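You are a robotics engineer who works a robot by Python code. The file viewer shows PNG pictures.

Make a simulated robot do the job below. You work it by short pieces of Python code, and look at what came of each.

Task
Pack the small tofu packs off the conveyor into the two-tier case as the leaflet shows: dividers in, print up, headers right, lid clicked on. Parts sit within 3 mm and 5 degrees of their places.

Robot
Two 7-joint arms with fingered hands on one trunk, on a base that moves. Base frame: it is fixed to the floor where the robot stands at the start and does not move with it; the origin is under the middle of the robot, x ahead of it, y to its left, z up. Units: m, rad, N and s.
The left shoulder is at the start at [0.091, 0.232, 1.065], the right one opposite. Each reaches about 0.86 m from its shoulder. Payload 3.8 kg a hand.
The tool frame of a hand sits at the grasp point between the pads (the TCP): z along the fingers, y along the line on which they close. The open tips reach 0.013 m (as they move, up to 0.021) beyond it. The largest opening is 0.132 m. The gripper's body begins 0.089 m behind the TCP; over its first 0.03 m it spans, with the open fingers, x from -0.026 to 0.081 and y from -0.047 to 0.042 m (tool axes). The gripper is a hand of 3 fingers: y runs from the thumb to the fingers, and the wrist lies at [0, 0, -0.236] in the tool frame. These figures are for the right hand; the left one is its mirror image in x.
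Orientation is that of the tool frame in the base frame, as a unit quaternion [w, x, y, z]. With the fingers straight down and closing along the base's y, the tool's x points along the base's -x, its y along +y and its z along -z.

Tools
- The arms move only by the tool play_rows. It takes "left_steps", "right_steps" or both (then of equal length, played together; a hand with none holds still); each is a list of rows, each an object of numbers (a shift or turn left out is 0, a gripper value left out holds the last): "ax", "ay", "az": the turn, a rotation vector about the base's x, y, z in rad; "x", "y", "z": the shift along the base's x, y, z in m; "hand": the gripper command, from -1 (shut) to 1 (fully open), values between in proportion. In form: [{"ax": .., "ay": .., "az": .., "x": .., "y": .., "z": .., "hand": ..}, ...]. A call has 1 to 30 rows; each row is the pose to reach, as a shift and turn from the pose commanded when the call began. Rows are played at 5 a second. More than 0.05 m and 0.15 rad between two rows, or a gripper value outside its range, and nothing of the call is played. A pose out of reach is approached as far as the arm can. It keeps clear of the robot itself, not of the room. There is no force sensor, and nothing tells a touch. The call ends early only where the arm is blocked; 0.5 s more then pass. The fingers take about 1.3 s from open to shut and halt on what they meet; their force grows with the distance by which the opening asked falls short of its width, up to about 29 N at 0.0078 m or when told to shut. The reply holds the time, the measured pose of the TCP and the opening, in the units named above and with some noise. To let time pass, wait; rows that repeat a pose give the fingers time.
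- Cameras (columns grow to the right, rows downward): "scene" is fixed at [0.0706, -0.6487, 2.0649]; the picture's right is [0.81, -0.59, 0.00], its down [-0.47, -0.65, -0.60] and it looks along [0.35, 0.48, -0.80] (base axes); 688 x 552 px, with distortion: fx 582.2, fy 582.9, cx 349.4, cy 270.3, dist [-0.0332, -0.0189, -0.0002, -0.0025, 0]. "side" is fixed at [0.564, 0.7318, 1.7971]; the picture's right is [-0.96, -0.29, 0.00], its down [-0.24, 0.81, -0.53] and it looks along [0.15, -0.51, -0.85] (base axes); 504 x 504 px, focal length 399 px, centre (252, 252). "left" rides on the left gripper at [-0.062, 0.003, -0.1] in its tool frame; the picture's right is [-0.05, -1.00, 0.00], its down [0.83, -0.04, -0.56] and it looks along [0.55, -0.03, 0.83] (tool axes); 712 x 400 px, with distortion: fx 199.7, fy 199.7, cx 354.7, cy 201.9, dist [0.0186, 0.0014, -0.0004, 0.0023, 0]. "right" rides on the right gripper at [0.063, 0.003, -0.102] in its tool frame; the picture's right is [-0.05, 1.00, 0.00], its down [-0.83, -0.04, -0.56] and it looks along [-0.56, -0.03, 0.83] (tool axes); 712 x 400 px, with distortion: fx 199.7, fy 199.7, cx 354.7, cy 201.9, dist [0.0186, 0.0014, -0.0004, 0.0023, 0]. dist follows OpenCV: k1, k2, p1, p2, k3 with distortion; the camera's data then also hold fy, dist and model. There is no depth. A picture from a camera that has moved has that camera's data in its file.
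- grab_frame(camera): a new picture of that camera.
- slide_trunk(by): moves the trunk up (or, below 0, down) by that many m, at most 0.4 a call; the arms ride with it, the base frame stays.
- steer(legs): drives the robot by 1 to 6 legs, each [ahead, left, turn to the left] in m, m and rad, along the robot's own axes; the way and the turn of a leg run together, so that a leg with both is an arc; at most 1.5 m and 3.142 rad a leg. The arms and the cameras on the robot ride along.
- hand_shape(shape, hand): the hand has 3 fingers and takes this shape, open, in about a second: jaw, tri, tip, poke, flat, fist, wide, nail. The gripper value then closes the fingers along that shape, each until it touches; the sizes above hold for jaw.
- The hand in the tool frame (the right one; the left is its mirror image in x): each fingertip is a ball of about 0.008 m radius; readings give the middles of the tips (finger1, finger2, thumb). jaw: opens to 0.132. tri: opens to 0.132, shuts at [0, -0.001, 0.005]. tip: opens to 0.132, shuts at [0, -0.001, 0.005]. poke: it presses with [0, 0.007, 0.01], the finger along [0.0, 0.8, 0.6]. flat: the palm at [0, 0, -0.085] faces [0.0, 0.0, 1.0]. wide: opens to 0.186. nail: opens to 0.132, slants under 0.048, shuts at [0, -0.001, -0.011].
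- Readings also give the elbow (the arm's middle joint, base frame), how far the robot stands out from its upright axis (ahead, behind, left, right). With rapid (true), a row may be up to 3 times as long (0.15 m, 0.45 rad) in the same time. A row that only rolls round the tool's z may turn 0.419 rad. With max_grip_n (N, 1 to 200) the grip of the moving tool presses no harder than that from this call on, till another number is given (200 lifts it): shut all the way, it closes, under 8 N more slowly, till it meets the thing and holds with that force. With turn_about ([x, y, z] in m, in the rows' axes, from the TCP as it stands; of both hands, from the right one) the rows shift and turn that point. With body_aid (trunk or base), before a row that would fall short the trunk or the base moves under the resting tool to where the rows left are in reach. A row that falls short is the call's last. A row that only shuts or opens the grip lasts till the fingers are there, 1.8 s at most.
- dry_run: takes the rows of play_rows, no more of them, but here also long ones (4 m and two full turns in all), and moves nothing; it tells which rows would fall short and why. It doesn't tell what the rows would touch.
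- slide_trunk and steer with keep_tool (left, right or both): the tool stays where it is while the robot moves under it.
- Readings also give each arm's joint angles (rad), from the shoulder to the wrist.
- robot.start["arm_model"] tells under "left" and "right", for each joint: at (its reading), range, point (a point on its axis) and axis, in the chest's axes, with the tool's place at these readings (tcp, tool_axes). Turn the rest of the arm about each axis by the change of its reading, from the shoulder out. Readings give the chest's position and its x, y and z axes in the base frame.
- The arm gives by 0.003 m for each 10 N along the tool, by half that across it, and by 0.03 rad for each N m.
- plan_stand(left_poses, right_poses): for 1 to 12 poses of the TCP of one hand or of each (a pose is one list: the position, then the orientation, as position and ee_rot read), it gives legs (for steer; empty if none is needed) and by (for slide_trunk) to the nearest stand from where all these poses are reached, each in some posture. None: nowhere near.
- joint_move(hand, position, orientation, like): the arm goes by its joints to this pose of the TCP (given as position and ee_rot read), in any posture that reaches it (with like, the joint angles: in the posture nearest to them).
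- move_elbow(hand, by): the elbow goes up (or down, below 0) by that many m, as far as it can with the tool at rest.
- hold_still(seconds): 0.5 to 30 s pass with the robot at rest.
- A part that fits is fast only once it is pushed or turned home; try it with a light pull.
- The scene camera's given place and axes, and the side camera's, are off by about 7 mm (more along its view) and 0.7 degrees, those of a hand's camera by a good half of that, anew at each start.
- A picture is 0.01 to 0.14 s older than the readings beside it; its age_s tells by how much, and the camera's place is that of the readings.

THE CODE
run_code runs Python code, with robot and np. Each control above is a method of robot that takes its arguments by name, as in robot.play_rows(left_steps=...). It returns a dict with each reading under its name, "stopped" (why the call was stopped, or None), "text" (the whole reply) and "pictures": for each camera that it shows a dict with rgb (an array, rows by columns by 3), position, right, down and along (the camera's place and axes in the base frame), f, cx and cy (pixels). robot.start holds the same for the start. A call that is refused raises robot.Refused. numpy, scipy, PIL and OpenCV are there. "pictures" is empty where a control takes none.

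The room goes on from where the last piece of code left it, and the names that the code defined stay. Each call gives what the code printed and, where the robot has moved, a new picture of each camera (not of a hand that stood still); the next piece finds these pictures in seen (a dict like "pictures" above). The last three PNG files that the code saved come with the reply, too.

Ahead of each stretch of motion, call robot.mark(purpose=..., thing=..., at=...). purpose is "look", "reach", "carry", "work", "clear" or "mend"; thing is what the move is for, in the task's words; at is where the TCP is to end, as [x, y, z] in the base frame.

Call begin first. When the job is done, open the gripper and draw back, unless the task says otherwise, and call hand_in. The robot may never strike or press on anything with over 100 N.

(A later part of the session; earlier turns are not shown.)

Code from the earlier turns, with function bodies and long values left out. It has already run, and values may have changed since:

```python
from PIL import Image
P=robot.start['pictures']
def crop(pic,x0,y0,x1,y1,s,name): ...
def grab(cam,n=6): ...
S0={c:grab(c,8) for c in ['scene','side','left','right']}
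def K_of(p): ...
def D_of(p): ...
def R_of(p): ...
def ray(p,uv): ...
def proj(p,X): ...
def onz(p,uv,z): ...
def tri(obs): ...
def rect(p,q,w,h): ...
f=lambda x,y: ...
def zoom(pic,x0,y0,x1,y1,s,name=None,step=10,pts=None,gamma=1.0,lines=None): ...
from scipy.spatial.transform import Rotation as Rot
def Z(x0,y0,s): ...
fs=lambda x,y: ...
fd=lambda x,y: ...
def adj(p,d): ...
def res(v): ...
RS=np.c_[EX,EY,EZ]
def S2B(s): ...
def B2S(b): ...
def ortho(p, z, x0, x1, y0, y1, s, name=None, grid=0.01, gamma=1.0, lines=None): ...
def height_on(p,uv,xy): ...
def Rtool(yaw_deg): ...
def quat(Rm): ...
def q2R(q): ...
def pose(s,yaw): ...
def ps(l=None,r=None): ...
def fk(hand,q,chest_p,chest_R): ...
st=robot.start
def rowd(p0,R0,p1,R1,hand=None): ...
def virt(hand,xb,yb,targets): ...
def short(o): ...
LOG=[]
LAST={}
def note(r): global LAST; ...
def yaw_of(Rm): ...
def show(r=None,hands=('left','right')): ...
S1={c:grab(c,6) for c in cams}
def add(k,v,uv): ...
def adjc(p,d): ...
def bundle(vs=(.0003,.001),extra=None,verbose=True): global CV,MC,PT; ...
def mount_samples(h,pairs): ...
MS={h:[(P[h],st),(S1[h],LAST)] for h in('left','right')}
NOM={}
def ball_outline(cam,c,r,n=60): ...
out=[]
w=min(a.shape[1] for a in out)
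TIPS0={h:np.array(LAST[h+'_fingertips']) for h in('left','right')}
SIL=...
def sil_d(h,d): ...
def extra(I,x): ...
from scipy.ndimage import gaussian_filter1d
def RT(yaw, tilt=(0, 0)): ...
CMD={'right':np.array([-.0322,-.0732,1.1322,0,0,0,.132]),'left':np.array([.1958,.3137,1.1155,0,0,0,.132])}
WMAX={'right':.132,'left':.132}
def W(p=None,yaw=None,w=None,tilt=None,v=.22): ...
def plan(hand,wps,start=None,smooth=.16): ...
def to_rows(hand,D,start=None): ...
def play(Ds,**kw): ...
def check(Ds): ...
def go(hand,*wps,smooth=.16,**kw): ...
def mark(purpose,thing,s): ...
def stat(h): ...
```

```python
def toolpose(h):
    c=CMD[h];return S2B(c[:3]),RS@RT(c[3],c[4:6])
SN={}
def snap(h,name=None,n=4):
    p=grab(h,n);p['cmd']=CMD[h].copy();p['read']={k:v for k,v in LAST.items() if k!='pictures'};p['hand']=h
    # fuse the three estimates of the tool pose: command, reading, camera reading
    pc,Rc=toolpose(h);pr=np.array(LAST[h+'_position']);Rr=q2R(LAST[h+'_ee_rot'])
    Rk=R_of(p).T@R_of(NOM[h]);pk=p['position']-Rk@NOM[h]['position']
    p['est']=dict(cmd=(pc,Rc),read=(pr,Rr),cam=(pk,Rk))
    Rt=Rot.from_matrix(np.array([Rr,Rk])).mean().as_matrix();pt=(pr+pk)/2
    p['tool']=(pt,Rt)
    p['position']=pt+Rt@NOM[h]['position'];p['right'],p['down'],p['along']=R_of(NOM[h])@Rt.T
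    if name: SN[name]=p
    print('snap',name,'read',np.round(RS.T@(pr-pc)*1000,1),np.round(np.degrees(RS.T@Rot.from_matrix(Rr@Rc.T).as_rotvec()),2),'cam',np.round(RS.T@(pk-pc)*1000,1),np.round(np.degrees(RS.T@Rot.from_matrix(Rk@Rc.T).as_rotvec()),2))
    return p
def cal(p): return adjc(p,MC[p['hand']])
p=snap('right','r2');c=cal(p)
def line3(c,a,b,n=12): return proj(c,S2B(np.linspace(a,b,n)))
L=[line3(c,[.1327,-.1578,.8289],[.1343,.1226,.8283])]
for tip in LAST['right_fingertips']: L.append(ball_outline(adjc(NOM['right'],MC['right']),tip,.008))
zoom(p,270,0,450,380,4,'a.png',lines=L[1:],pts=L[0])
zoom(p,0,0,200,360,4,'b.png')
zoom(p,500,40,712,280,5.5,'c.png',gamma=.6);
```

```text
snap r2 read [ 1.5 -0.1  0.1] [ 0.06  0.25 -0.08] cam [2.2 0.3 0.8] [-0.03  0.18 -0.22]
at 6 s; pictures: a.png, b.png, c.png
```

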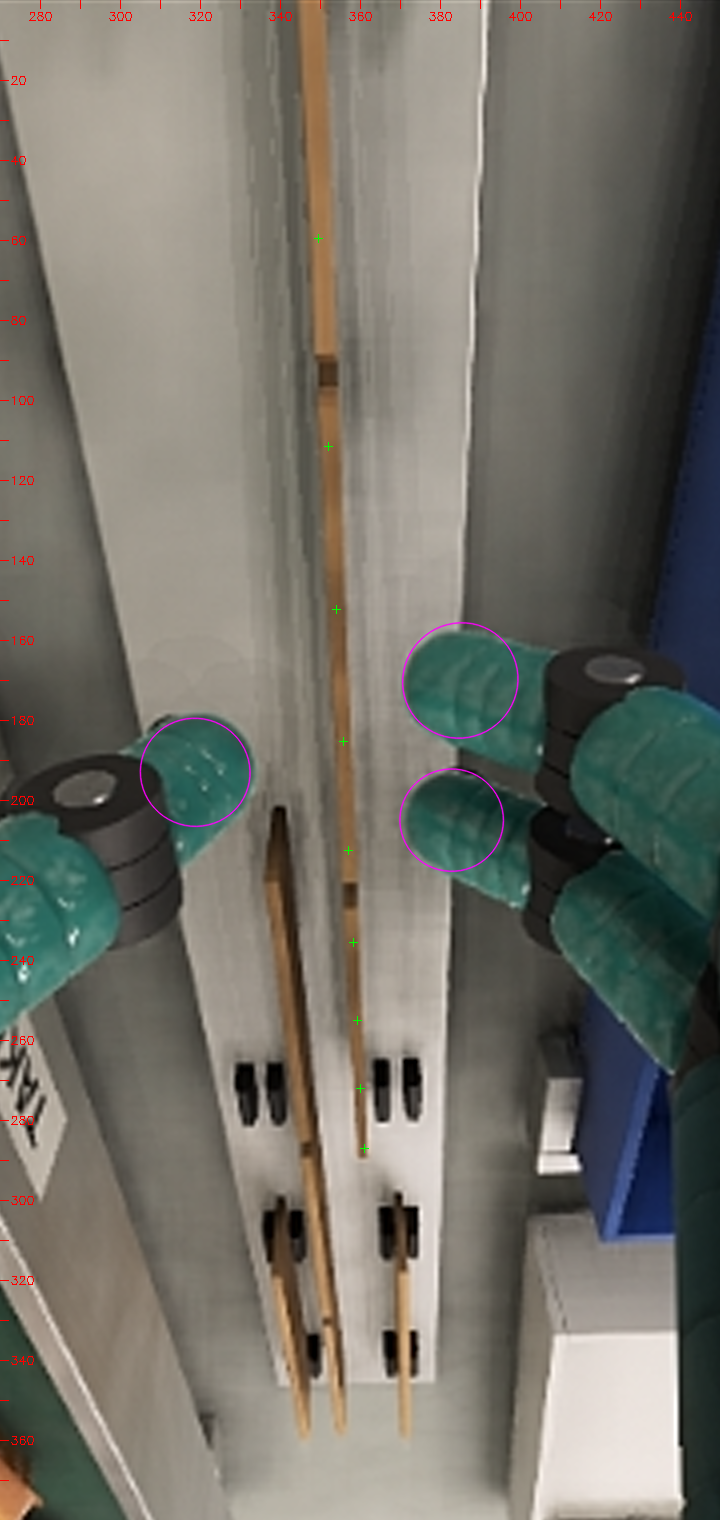

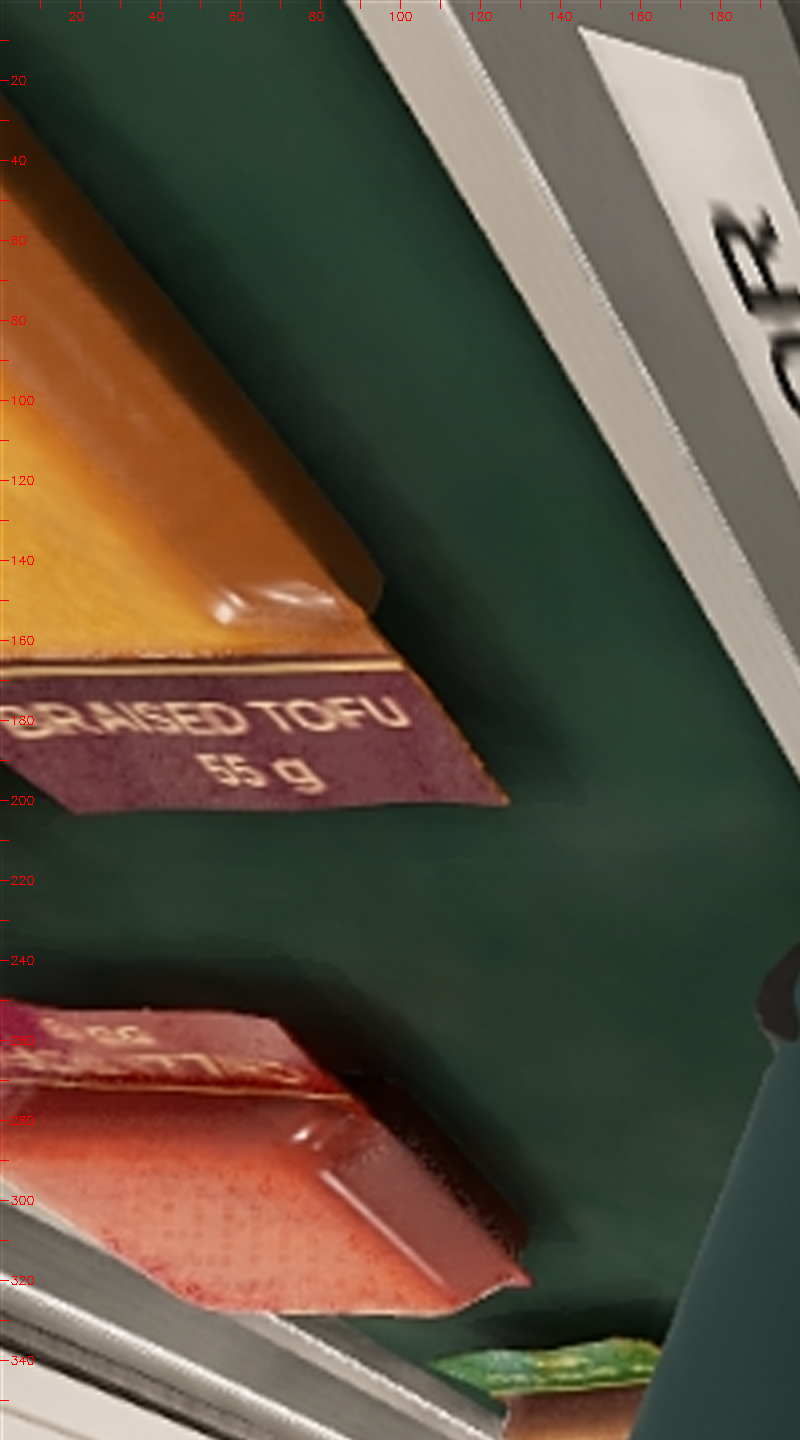

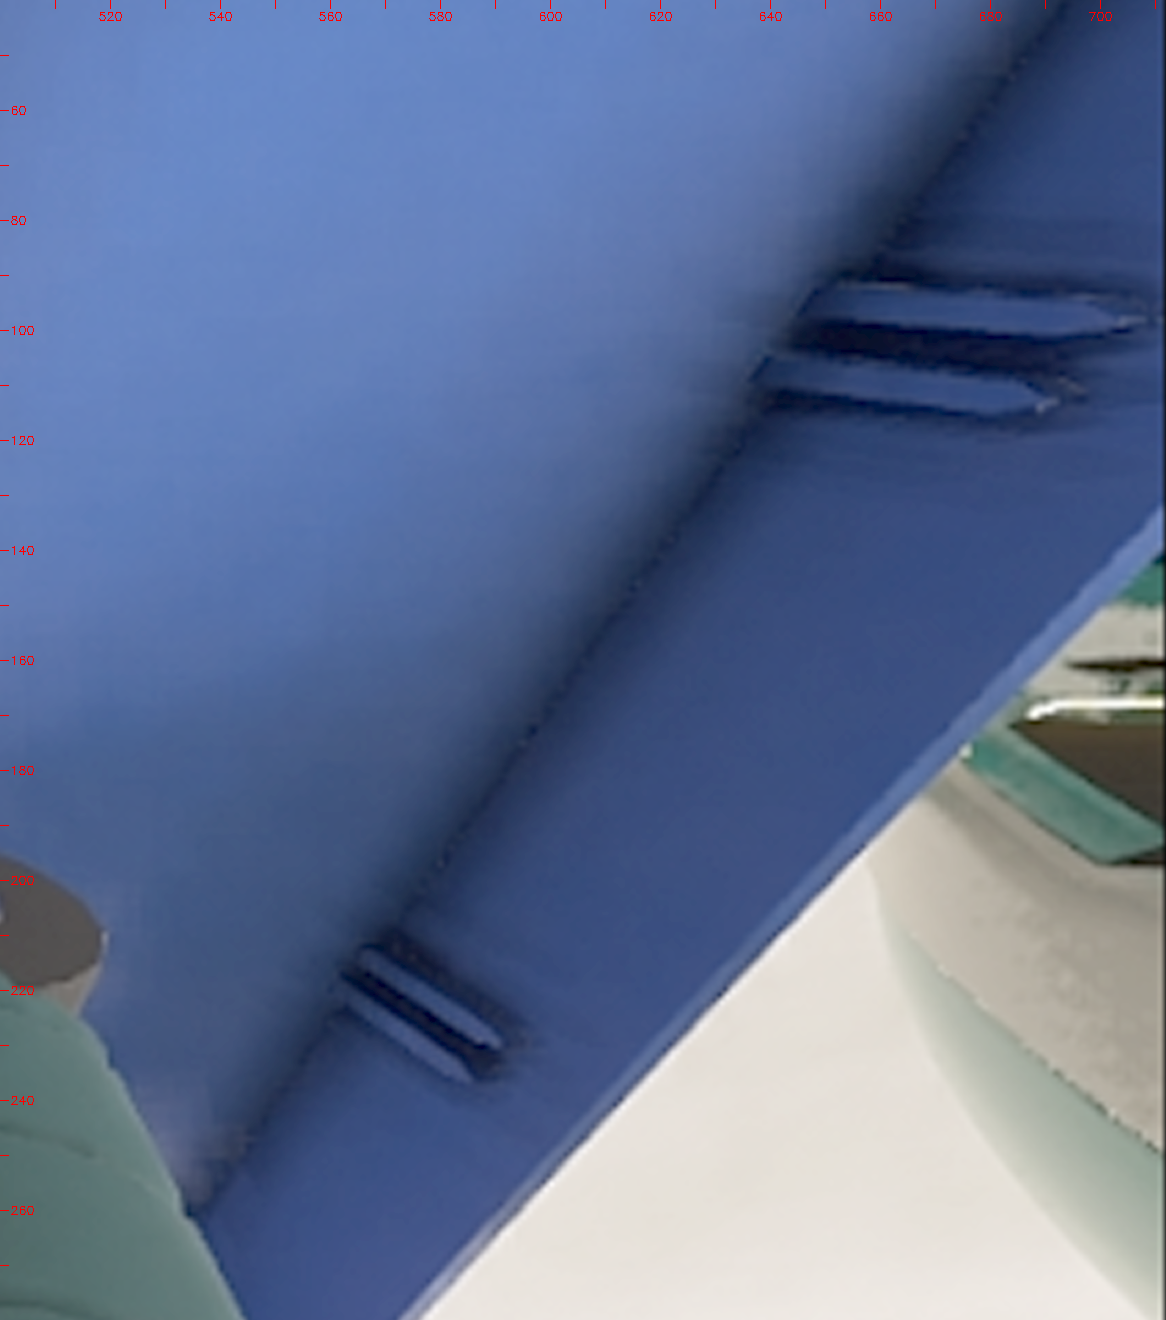

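```python
def onplane(c,uv,axis,val):
    d=ray(c,uv)@RS;o=B2S(c['position']);t=(val-o[axis])/d[:,axis];return o+d*t[:,None]
zr=Z(500,40,5.5)
print('ribs');print(onplane(c,[zr(*q) for q in[(1117,320),(1090,303),(1065,334),(822,288),(800,315),(1042,404),(1020,376),(1000,414),(775,357),(755,385),(503,1046),(477,1080),(372,945),(340,992)]],0,-.056)*1000)
print('wall/floor',onplane(c,[zr(*q) for q in[(1060,0),(600,630),(205,1205)]],0,-.0595)*1000)
print('wall top in',onplane(c,[zr(*q) for q in[(1160,510),(800,900),(410,1310)]],2,.8427)*1000)
zd=Z(270,0,4)
print('divider');print(onplane(c,[zd(*q) for q in[(299,5),(323,5),(316,355),(337,355),(318,387),(338,387),(342,883),(356,883),(343,908),(362,1158),(272,880),(309,1145),(326,1320),(341,1434),(402,1250),(405,1440),(305,1440)]],2,.829)*1000)
zp=Z(0,0,4)
print('pack mid');print(onplane(c,[zp(*q) for q in[(509,805),(77,814),(400,660),(362,615),(0,160),(275,1019),(533,1286),(355,1100)]],2,.8705)*1000)
print('pack bottom');print(onplane(c,[zp(*q) for q in[(384,577),(0,92),(530,1225)]],2,.861)*1000)
print('pack top');print(onplane(c,[zp(*q) for q in[(225,615),(0,395),(325,1172),(455,1310)]],2,.880)*1000)
print('rail');print(onplane(c,[zp(*q) for q in[(345,0),(447,0),(800,775),(800,690)]],2,.864)*1000)
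```

```text
ribs
[[-56.     -50.0545 834.3442]
 [-56.     -51.3262 831.7782]
 [-56.     -48.6236 831.8713]
 [-56.     -51.361  811.152 ]
 [-56.     -48.6057 810.9108]
 [-56.     -42.5336 834.2298]
 [-56.     -44.7422 831.2667]
 [-56.     -41.2621 832.0674]
 [-56.     -44.2474 811.3419]
 [-56.     -41.2134 811.3303]
 [-56.      44.9941 834.1064]
 [-56.      51.7009 834.2447]
 [-56.      42.8183 811.7651]
 [-56.      52.7524 811.716 ]]
wall/floor [[-59.5    -76.309  810.5873]
 [-59.5     -9.9972 810.2661]
 [-59.5    108.5378 809.9162]]
wall top in [[-62.557  -33.5485 842.7   ]
 [-63.9424  13.5474 842.7   ]
 [-61.8527  95.9603 842.7   ]]
divider
[[ 134.0091 -103.2135  829.    ]
 [ 131.1906 -103.0616  829.    ]
 [ 134.3357  -67.8774  829.    ]
 [ 131.3298  -67.7118  829.    ]
 [ 134.3126  -63.8336  829.    ]
 [ 131.3922  -63.6725  829.    ]
 [ 135.4212   28.9107  829.    ]
 [ 132.4741   29.0763  829.    ]
 [ 135.5566   35.7922  829.    ]
 [ 134.9014  126.2239  829.    ]
 [ 150.0762   27.2781  829.    ]
 [ 149.1094  119.4765  829.    ]
 [ 150.6106  216.8416  829.    ]
 [ 150.48    309.4774  829.    ]
 [ 124.4122  174.2845  829.    ]
 [ 124.9959  316.7061  829.    ]
 [ 165.2972  314.3887  829.    ]]
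pack mid
[[253.8033 -24.5123 870.5   ]
 [306.8295 -26.0245 870.5   ]
 [252.3562 -44.7643 870.5   ]
 [252.3747 -50.1781 870.5   ]
 [249.8743 -89.0427 870.5   ]
 [314.5127  12.0646 870.5   ]
 [328.8418  93.6834 870.5   ]
 [317.9242  31.903  870.5   ]]
pack bottom
[[258.8851 -51.8717 861.    ]
 [257.4503 -94.7945 861.    ]
 [334.0848  86.9284 861.    ]]
pack top
[[252.5655 -53.4981 880.    ]
 [253.4842 -72.8104 880.    ]
 [316.3522  37.5826 880.    ]
 [327.5965  82.7806 880.    ]]
rail
[[220.4492 -99.4976 864.    ]
 [212.1472 -99.3739 864.    ]
 [220.2763 -23.4306 864.    ]
 [214.0971 -36.0814 864.    ]]
at 6 s; pictures: none, as the robot has not moved
```

```python
go('right',W([.1313,-.0174,.845],89.6,.016,v=.08),W([.1313,-.0174,.826],w=.012,v=.06))
stat('right')
def grip(h,w,**kw):
    D=CMD[h].copy();D[6]=w;r=play({h:D[None]},**kw);return r
p=snap('right','r3');c=cal(p)
zoom(p,270,0,450,380,4,'a.png');
```

```text
!! None ["right joints allow a turn about the tool's z of: [4.538, -1.222]"]
t 7.5 right cmd [ 0.1313 -0.0174  0.826  89.6     0.      0.      0.012 ] err mm [ 0.1  0.2 -0.8] deg [0.06 0.25 0.32] w 0.012 
  tips [[0.0121, 0.0146, 0.0049], [-0.0125, 0.0145, 0.0043], [0.0001, -0.0151, 0.0041]] q [1.97, 0.766, -1.251, 1.831, 1.585, -1.597, -1.641] chest z 1.0469
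snap r3 read [ 0.1  0.2 -0.8] [0.06 0.25 0.32] cam [1.7 0.5 0. ] [0.02 0.24 0.21]
at 8 s; pictures: scene, right, side, a.png
```

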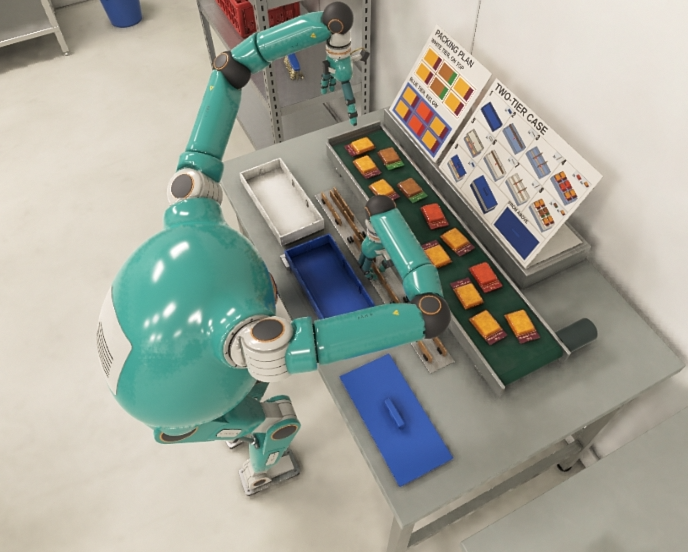

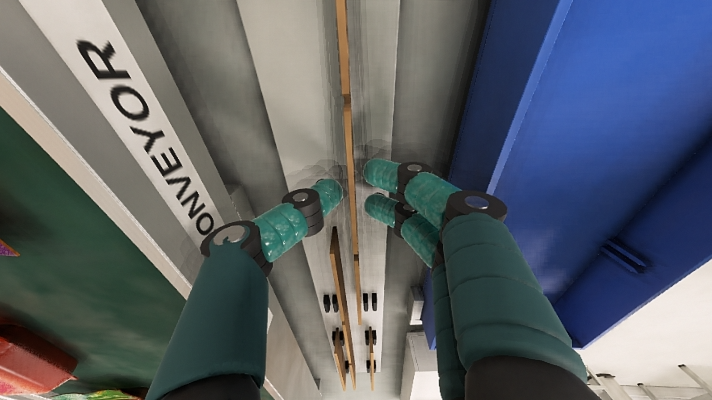

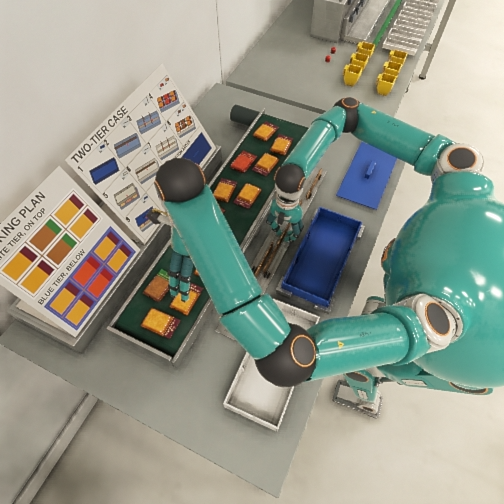

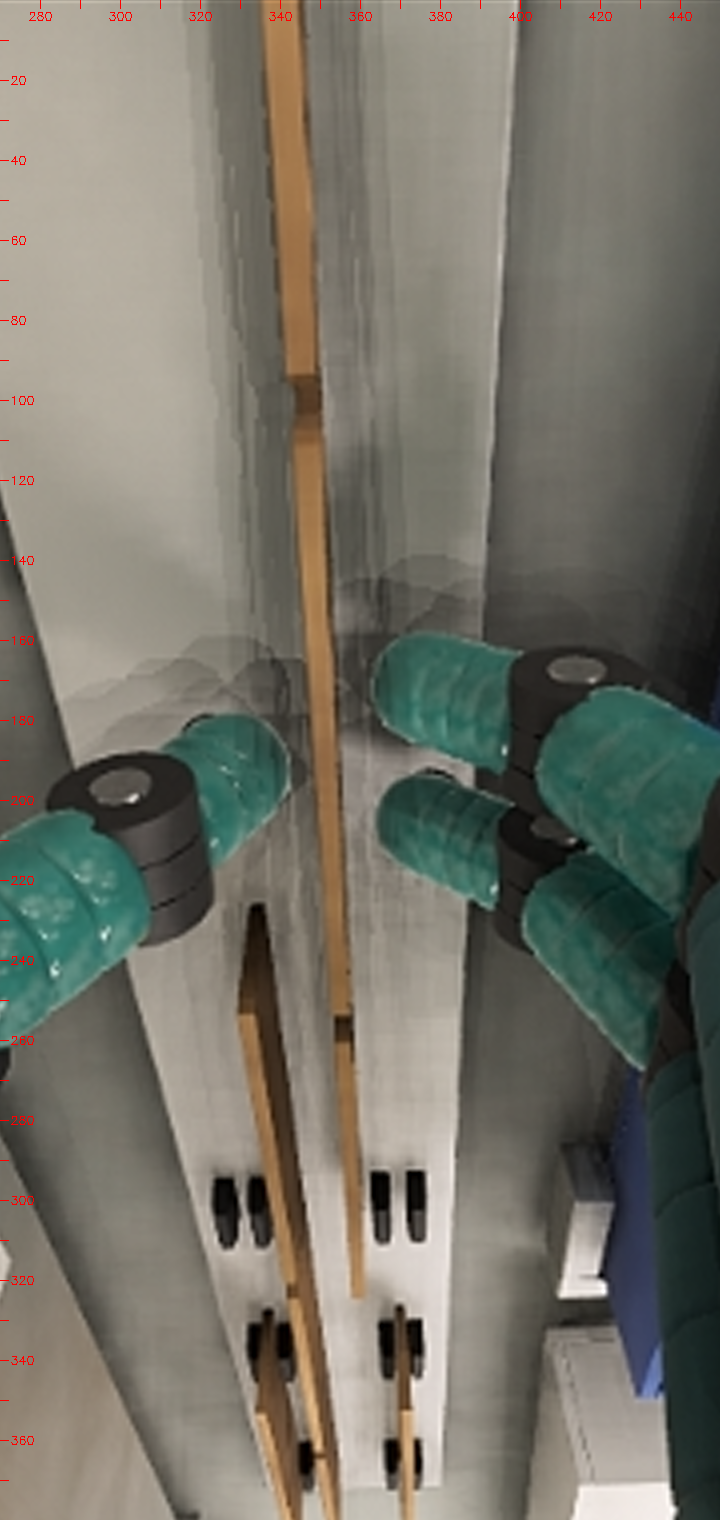

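```python
grip('right',0.0);stat('right')
p=snap('right','r4')
mark('carry','long divider',[.002,.001,.829])
go('right',W([.1313,-.0174,.885],v=.1),W([.002,.001,.885],89.9),W([.002,.001,.871],v=.08))
stat('right')
p=snap('right','r5');c=cal(p)
zoom(SN['r4'],270,0,450,380,4,'a.png');zoom(p,270,0,450,380,4,'b.png',gamma=.7);
```

```text
!! None ["right joints allow a turn about the tool's z of: [4.538, -1.222]"]
t 8.8 right cmd [ 0.1313 -0.0174  0.826  89.6     0.      0.      0.    ] err mm [ 0.2  0.2 -0.7] deg [0.06 0.25 0.32] w 0.0004 
  tips [[0.0119, 0.0059, 0.0046], [-0.0122, 0.0051, 0.0051], [-0.0002, -0.0076, 0.0031]] q [1.97, 0.766, -1.251, 1.831, 1.585, -1.597, -1.641] chest z 1.0469
snap r4 read [ 0.2  0.2 -0.7] [0.06 0.25 0.32] cam [1.9 0.4 0.2] [0.01 0.21 0.2 ]
!! None ["right joints allow a turn about the tool's z of: [4.189, -1.745]"]
t 11.1 right cmd [ 0.002  0.001  0.871 89.9    0.     0.     0.   ] err mm [2.7 0.9 0.2] deg [0.06 0.25 0.02] w 0.0005 
  tips [[0.0119, 0.0059, 0.0046], [-0.0122, 0.0051, 0.0051], [-0.0005, -0.0065, 0.0028]] q [2.068, 0.71, -1.183, 2.19, 1.714, -1.637, -1.192] chest z 1.048
snap r5 read [2.7 0.9 0.2] [0.06 0.25 0.02] cam [ 3.4 -0.2  0.6] [ 0.    0.18 -0.09]
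at 11 s; pictures: scene, right, side, a.png, b.png
```

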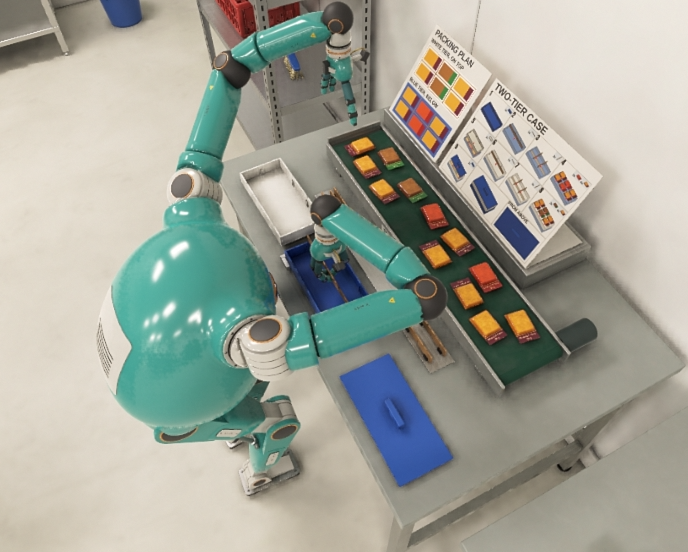

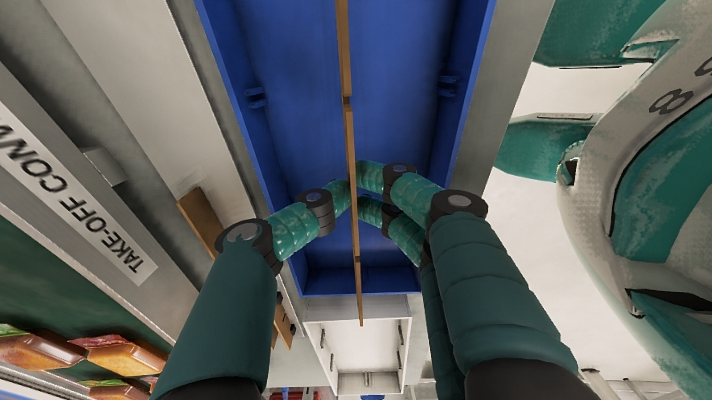

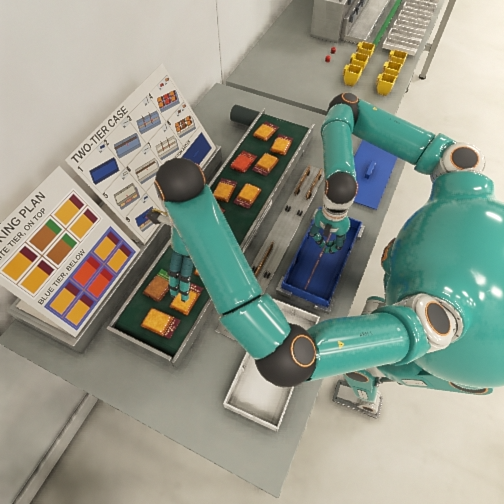

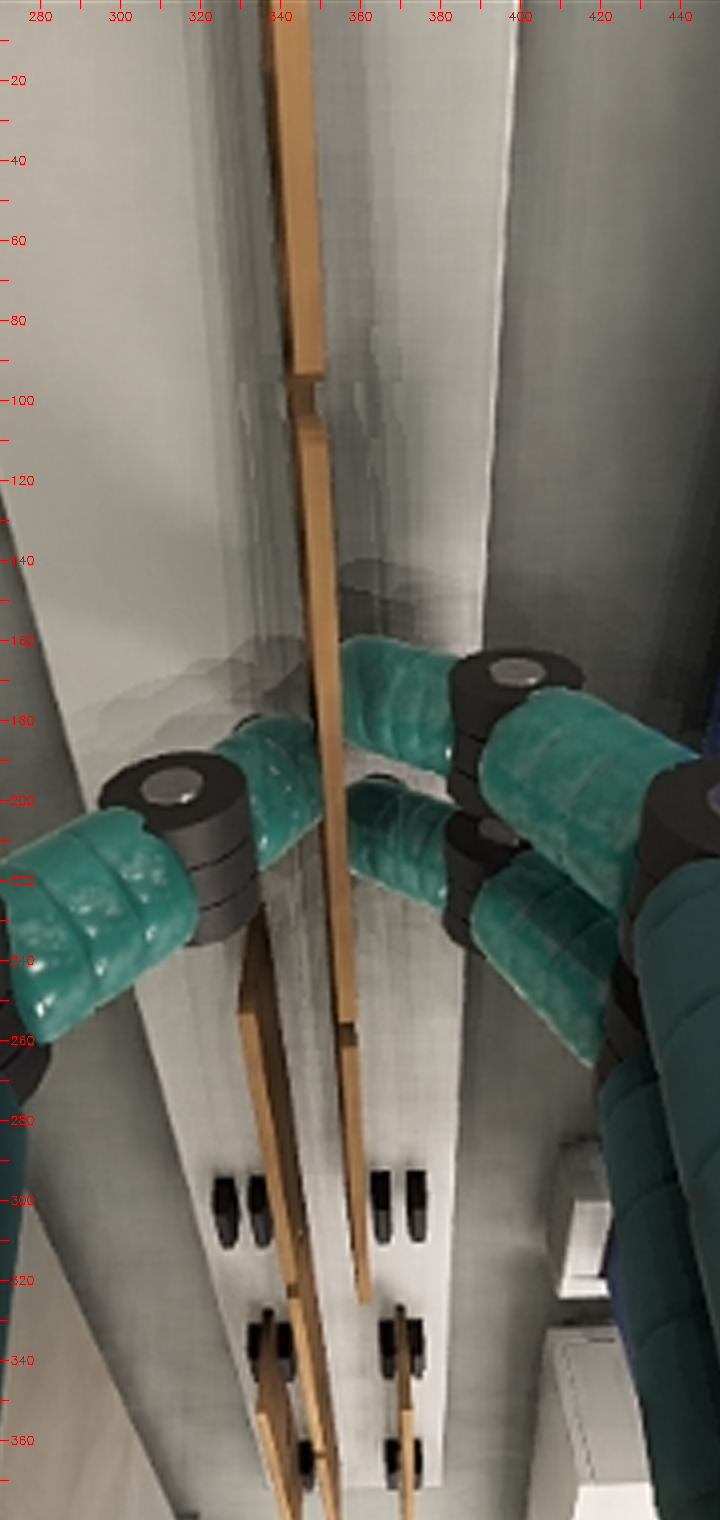

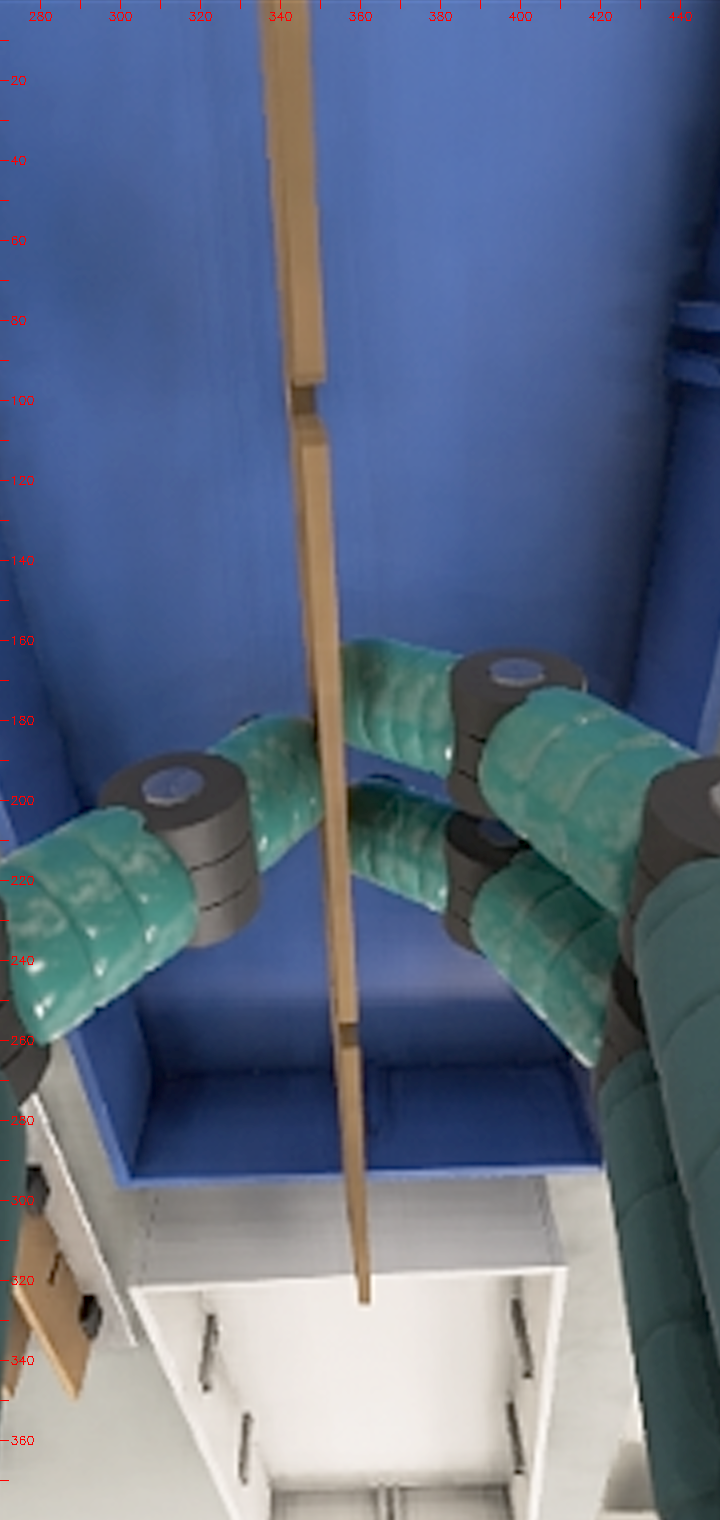

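```python
from scipy.ndimage import map_coordinates
def edge_pts(c,a,b,n=20,rng=3.,minc=4.,img=None,pol=None):
    # a,b: 3D ends in the station frame; returns the sub-pixel edge points near the projected segment
    im=(c['rgb'] if img is None else img).astype(np.float32)
    if im.ndim==2: im=im[...,None]
    t=np.linspace(0,1,n)[:,None];X=np.array(a)*(1-t)+np.array(b)*t
    dv=(np.array(b)-a);dv=dv/np.linalg.norm(dv)*1e-4
    uv=proj(c,S2B(X));tv=proj(c,S2B(X+dv))-uv;tv/=np.linalg.norm(tv,axis=1,keepdims=True);nv=np.c_[-tv[:,1],tv[:,0]]
    s=np.arange(-rng-1.5,rng+1.51,.1);out=[];T=[];N=[]
    dep=(S2B(X)-c['position'])@c['along']
    for q,tt,nn,ti,dp in zip(uv,tv,nv,t[:,0],dep):
        if dp<.01 or not(2<q[0]<im.shape[1]-3 and 2<q[1]<im.shape[0]-3):continue
        pr=0
        for o in(-1,0,1):
            xy=q+o*tt+s[:,None]*nn
            pr=pr+np.array([map_coordinates(im[...,k],[xy[:,1],xy[:,0]],order=1,mode='nearest') for k in range(im.shape[2])])/3
        g=gaussian_filter1d(pr,6,axis=1,order=1)*10
        g=np.linalg.norm(g,axis=0) if pol is None else np.array(pol)@g
        m=np.abs(s)<=rng;gi=np.where(m,g,-1e9);i=gi.argmax()
        if g[i]<minc or abs(s[i])>rng-.15:continue
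        out.append(q+s[i]*nn);T.append(ti);N.append(nn)
    return np.array(out).reshape(-1,2),np.array(T),np.array(N).reshape(-1,2)
def box_pts(x,y,yaw,L):
    Rm=Rot.from_euler('z',yaw,degrees=True).as_matrix();return np.array(L)@Rm.T+[x,y,0]
def rectl(hx,hy,z): return [[hx,hy,z],[hx,-hy,z],[-hx,-hy,z],[-hx,hy,z],[hx,hy,z]]
def polyl(c,Pts,n=10):
    Pts=np.array(Pts);X=np.vstack([np.linspace(a,b,n) for a,b in zip(Pts[:-1],Pts[1:])]);B=S2B(X)
    cc=(B-c['position'])@R_of(c).T;ok=(cc[:,2]>.01)&(np.hypot(cc[:,0],cc[:,1])<2.6*cc[:,2])
    uv=proj(c,B);out=[];cur=[]
    for q,o in zip(uv,ok):
        if o:cur.append(q)
        elif cur:out.append(np.array(cur));cur=[]
    if cur:out.append(np.array(cur))
    return out
L=polyl(c,box_pts(.0034,.001,0,rectl(.067,.1445,.8427)),30)+polyl(c,box_pts(.0034,.001,0,rectl(.063,.1405,.8427)),30)+polyl(c,box_pts(.0034,.001,0,rectl(.063,.1405,.809)),30)
zoom(p,180,0,520,310,4,'a.png',gamma=.6,lines=L)
zoom(p,180,0,520,310,4,'b.png',gamma=.6)
Image.fromarray(np.hstack([zoom(p,225,70,285,125,9,gamma=.5),zoom(p,420,60,480,115,9,gamma=.5),zoom(p,325,75,370,130,9,gamma=.7)])).save('c.png')
```

```text
at 11 s; pictures: a.png, b.png, c.png
```

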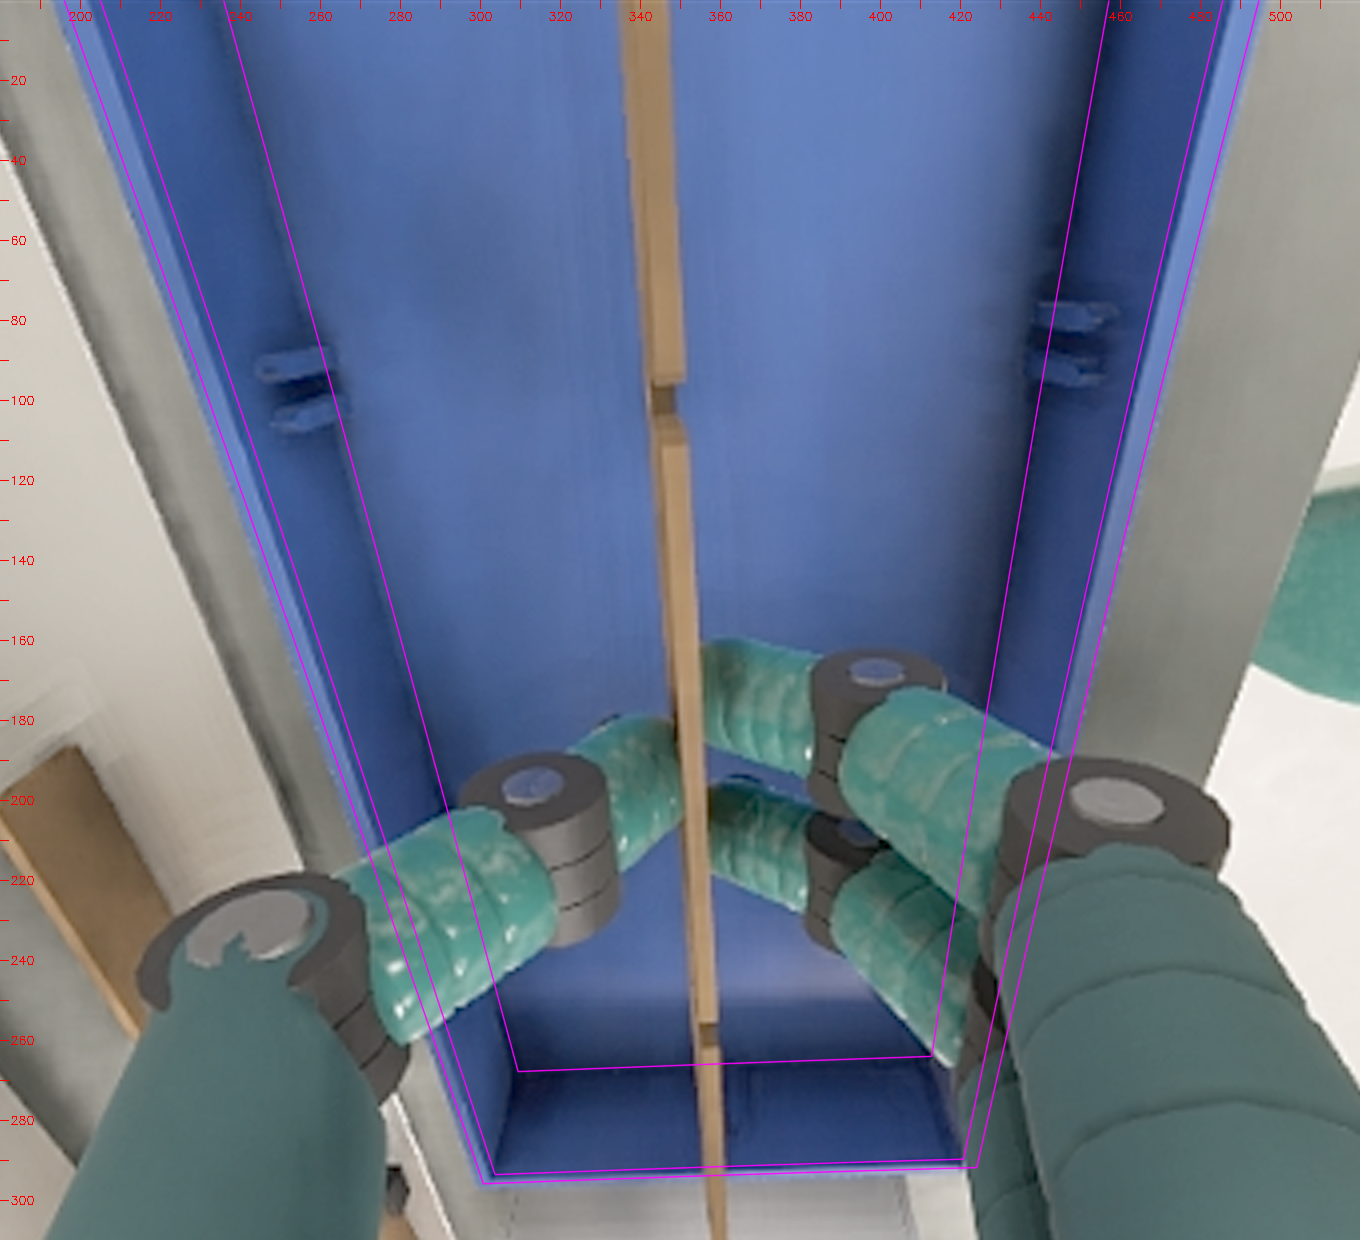

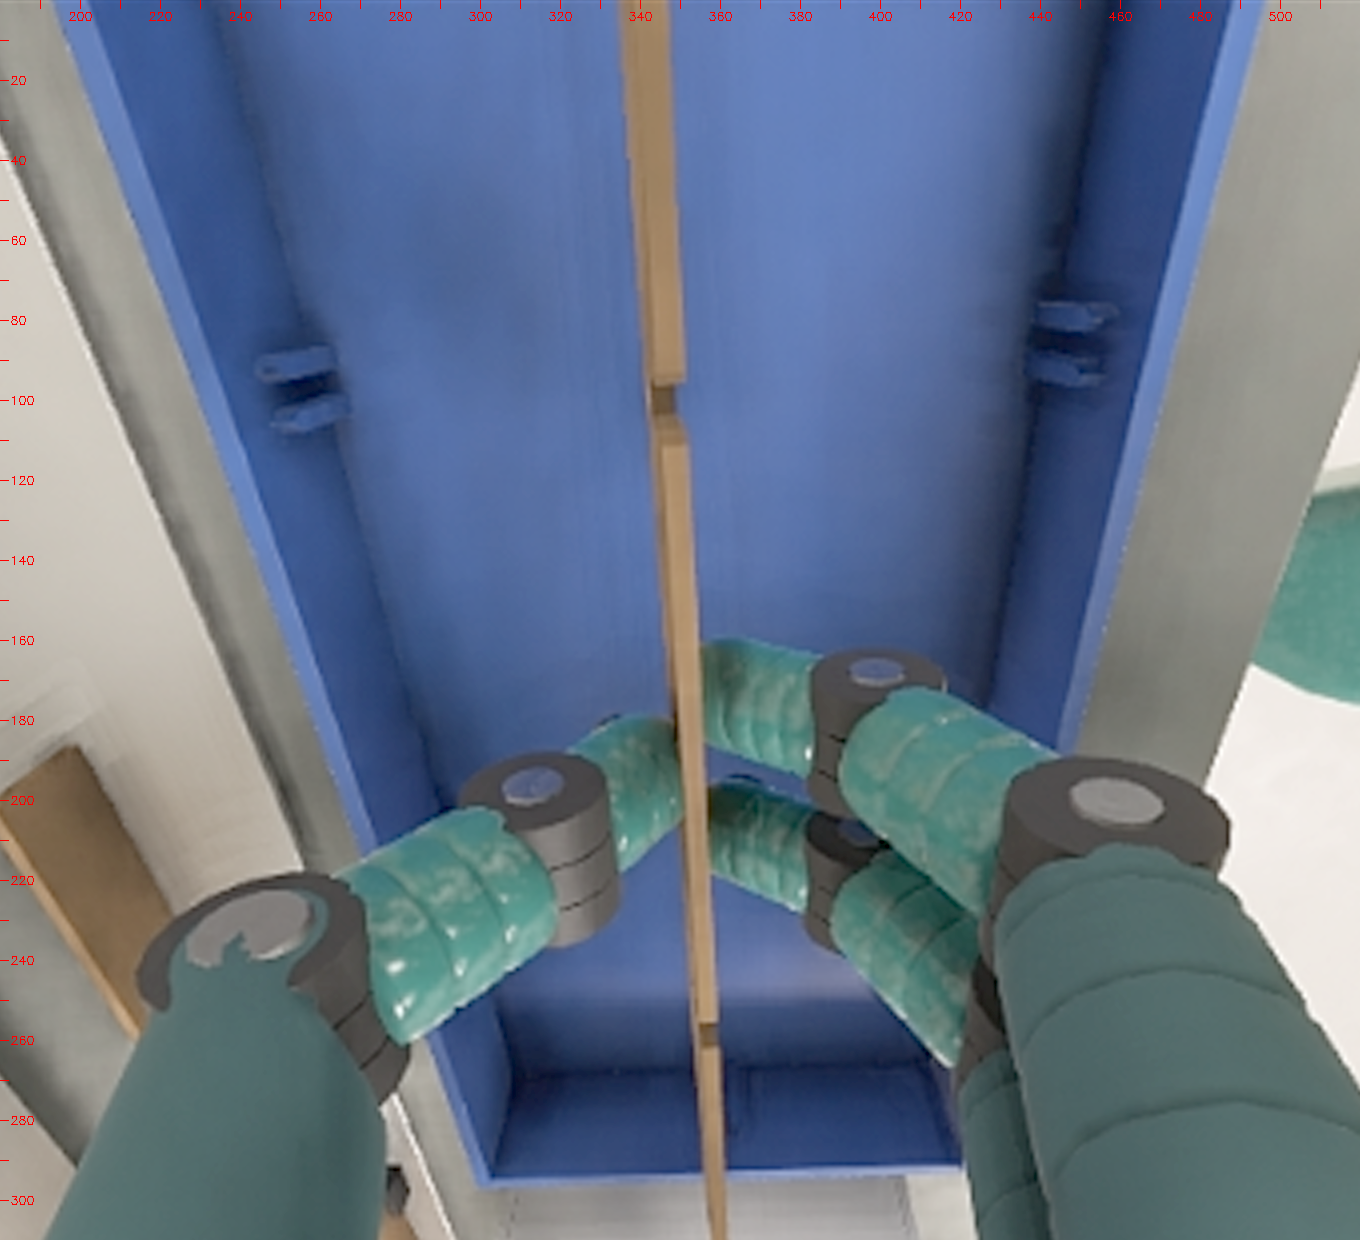

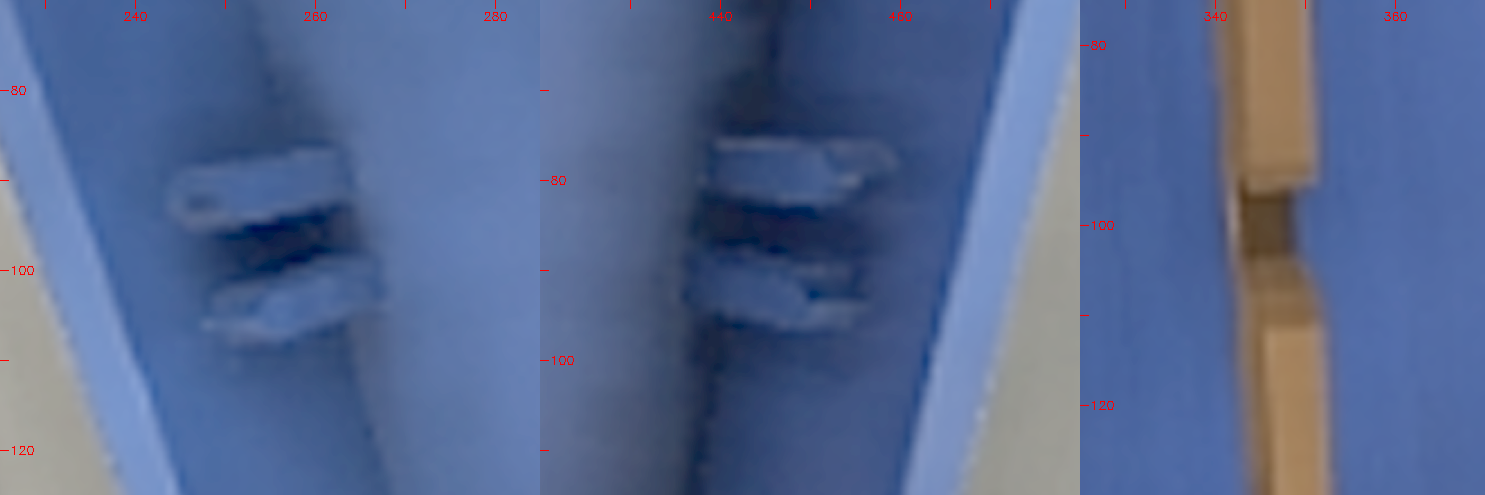

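```python
def edge_line(c,a,b,z,axis=0,**kw):
    q,T,N=edge_pts(c,a,b,**kw);X=onplane(c,q,2,z);o=1-axis
    keep=np.ones(len(X),bool)
    for _ in range(3):
        k=np.polyfit(X[keep,o],X[keep,axis],1);e=X[:,axis]-np.polyval(k,X[:,o]);keep=np.abs(e)<max(2.5*np.std(e[keep]),1e-4)
    return k,np.std(e[keep]),keep.sum()
ZT=.8427
for nm,x in(('far out',.0712),('far in',.067),('near in',-.060),('near out',-.064)):
    k,s,n=edge_line(c,[x,-.095,ZT],[x,.0 if 'near' in nm else .02,ZT],ZT,n=40,rng=2.5)
    print(nm,'x at y=-.04: %.2f  slope deg %.2f  sd %.2f n %d'%(np.polyval(k,-.04)*1000,np.degrees(k[0]),s*1000,n))
for nm,y in(('left out',.147),('left in',.1425)):
    k,s,n=edge_line(c,[.06,y,ZT],[-.05,y,ZT],ZT,axis=1,n=40,rng=1.3);print(nm,k[1]*1000,np.degrees(k[0]),s*1000,n)
z5=Z(180,0,4)
print('corner',onplane(c,[z5(478,1188),z5(495,1178)],2,ZT)*1000)
zf=Z(225,70,9);zn=Z(420,60,9);zs=Z(325,75,9)
print('far rib base',onplane(c,[zf(335,147),zf(348,203),zf(372,255),zf(385,308)],2,.809)*1000)
print('near rib base',onplane(c,[zn(172,138),zn(163,192),zn(155,252),zn(150,308)],2,.809)*1000)
print('rib tips',onplane(c,[zf(170,197),zf(203,325),zn(357,162),zn(326,308)],2,.834)*1000)
ztop=B2S(p['tool'][0])[2]+.0035
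print('slot',ztop,onplane(c,[zs(200,163),zs(215,322),z5(709,1020),z5(711,1048),Z(270,0,4)(364,1304)],2,ztop)*1000)
c3=cal(SN['r3']);c2=cal(SN['r2'])
print('slots by r2,r3',[B2S(tri([(c2,zd(*a)),(c3,zd(*b))])[0])*1000 for a,b in(((327,371),(305,402)),((349,896),(343,1028)),((362,1158),(359,1298)))],B2S(SN['r3']['tool'][0]),B2S(p['tool'][0]))
for nm,uvs,z in(('top right',[z5(668,5),z5(684,360),z5(688,450),z5(706,800),z5(718,1010)],ztop),('top left',[z5(637,5),z5(657,360),z5(662,450),z5(690,800),z5(702,1010)],ztop),('bottom left',[z5(619,5),z5(645,360),z5(650,450),z5(674,720),z5(694,1010)],ztop-.025)):
    print(nm,onplane(c,uvs,2,z)[:,:2].T*1000)
```

```text
far out x at y=-.04: 71.88  slope deg 0.15  sd 0.05 n 35
far in x at y=-.04: 68.00  slope deg 0.14  sd 0.04 n 35
near in x at y=-.04: -60.57  slope deg 0.21  sd 0.04 n 32
near out x at y=-.04: -64.25  slope deg 0.12  sd 0.07 n 31
Traceback (most recent call last):
  File "code27", line 13, in <module>
    k,s,n=edge_line(c,[.06,y,ZT],[-.05,y,ZT],ZT,axis=1,n=40,rng=1.3);print(nm,k[1]*1000,np.degrees(k[0]),s*1000,n)
          ~~~~~~~~~^^^^^^^^^^^^^^^^^^^^^^^^^^^^^^^^^^^^^^^^^^^^^^^^^
  File "code27", line 3, in edge_line
    q,T,N=edge_pts(c,a,b,**kw);X=onplane(c,q,2,z);o=1-axis
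                                 ~~~~~~~^^^^^^^^^
  File "code23", line 3, in onplane
    d=ray(c,uv)@RS;o=B2S(c['position']);t=(val-o[axis])/d[:,axis];return o+d*t[:,None]
      ~~~^^^^^^
  File "code3", line 8, in ray
    n=cv2.undistortPoints(uv,K_of(p),D_of(p)).reshape(-1,2)
      ~~~~~~~~~~~~~~~~~~~^^^^^^^^^^^^^^^^^^^^
cv2.error: OpenCV(4.12.0) /io/opencv/modules/calib3d/src/undistort.dispatch.cpp:347: error: (-215:Assertion failed) CV_IS_MAT(_src) && CV_IS_MAT(_dst) && (_src->rows == 1 || _src->cols == 1) && (_dst->rows == 1 || _dst->cols == 1) && _src->cols + _src->rows - 1 == _dst->rows + _dst->cols - 1 && (CV_MAT_TYPE(_src->type) == CV_32FC2 || CV_MAT_TYPE(_src->type) == CV_64FC2) && (CV_MAT_TYPE(_dst->type) == CV_32FC2 || CV_MAT_TYPE(_dst->type) == CV_64FC2) in function 'cvUndistortPointsInternal'
at 11 s; pictures: none, as the robot has not moved
```

```python
for nm,y in(('left out',.149),):
    k,s,n=edge_line(c,[.06,y,ZT],[-.05,y,ZT],ZT,axis=1,n=40,rng=3);print(nm,k[1]*1000,np.degrees(k[0]),s*1000,n)
z5=Z(180,0,4)
print('corner',onplane(c,[z5(478,1188),z5(495,1178)],2,ZT)*1000)
zf=Z(225,70,9);zn=Z(420,60,9);zs=Z(325,75,9)
print('far rib base',onplane(c,[zf(335,147),zf(348,203),zf(372,255),zf(385,308)],2,.809)*1000)
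print('near rib base',onplane(c,[zn(172,138),zn(163,192),zn(155,252),zn(150,308)],2,.809)*1000)
print('rib tips',onplane(c,[zf(170,197),zf(203,325),zn(357,162),zn(326,308)],2,.834)*1000)
ztop=B2S(p['tool'][0])[2]+.0035
print('slot',ztop,onplane(c,[zs(200,163),zs(215,322),z5(709,1020),z5(711,1048),Z(270,0,4)(364,1304)],2,ztop)*1000)
c3=cal(SN['r3']);c2=cal(SN['r2'])
print('slots by r2,r3',[B2S(tri([(c2,zd(*a)),(c3,zd(*b))])[0])*1000 for a,b in(((327,371),(305,402)),((349,896),(343,1028)),((362,1158),(359,1298)))],B2S(SN['r3']['tool'][0]),B2S(p['tool'][0]))
for nm,uvs,z in(('top right',[z5(668,5),z5(684,360),z5(688,450),z5(706,800),z5(718,1010)],ztop),('top left',[z5(637,5),z5(657,360),z5(662,450),z5(690,800),z5(702,1010)],ztop),('bottom left',[z5(619,5),z5(645,360),z5(650,450),z5(674,720),z5(694,1010)],ztop-.025)):
    print(nm,onplane(c,uvs,2,z)[:,:2].T*1000)
```

```text
left out 144.03098110271048 -0.01345745384288101 0.2072273166219902 32
corner [[ 72.1891 147.6439 842.7   ]
 [ 66.6283 143.2823 842.7   ]]
far rib base [[ 64.7813 -51.4584 809.    ]
 [ 64.9497 -47.7154 809.    ]
 [ 64.1685 -44.0871 809.    ]
 [ 64.2654 -40.318  809.    ]]
near rib base [[-56.448  -51.201  809.    ]
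 [-56.4262 -47.7723 809.    ]
 [-56.5524 -43.8304 809.    ]
 [-56.8639 -40.0174 809.    ]]
rib tips [[ 66.5378 -50.1914 834.    ]
 [ 67.0792 -42.6246 834.    ]
 [-59.4645 -50.2163 834.    ]
 [-59.4581 -42.0837 834.    ]]
slot 0.8748960786584862 [[  4.0378 -50.0035 874.8961]
 [  3.7937 -43.2488 874.8961]
 [  4.2945  48.349  874.8961]
 [  4.2757  55.5508 874.8961]
 [  5.3424 146.3556 874.8961]]
slots by r2,r3 [array([132.765 , -64.0274, 811.6196]), array([133.3998,  34.4777, 826.7571]), array([134.2922, 129.1603, 827.147 ])] [ 0.1322 -0.0171  0.8256] [0.0051 0.0013 0.8714]
top right [[  2.2018   2.3954   2.4778   2.6378   2.6453]
 [-76.9282 -51.0386 -42.4854   3.2227  45.9646]]
top left [[  4.8228   5.1866   5.3238   4.8984   5.3726]
 [-77.0672 -51.1908 -42.6414   3.0965  45.8115]]
bottom left [[  7.7786   7.8828   8.1483   7.6984   8.2735]
 [-82.1682 -49.4652 -38.6712   3.1087  73.0568]]
at 11 s; pictures: none, as the robot has not moved
```

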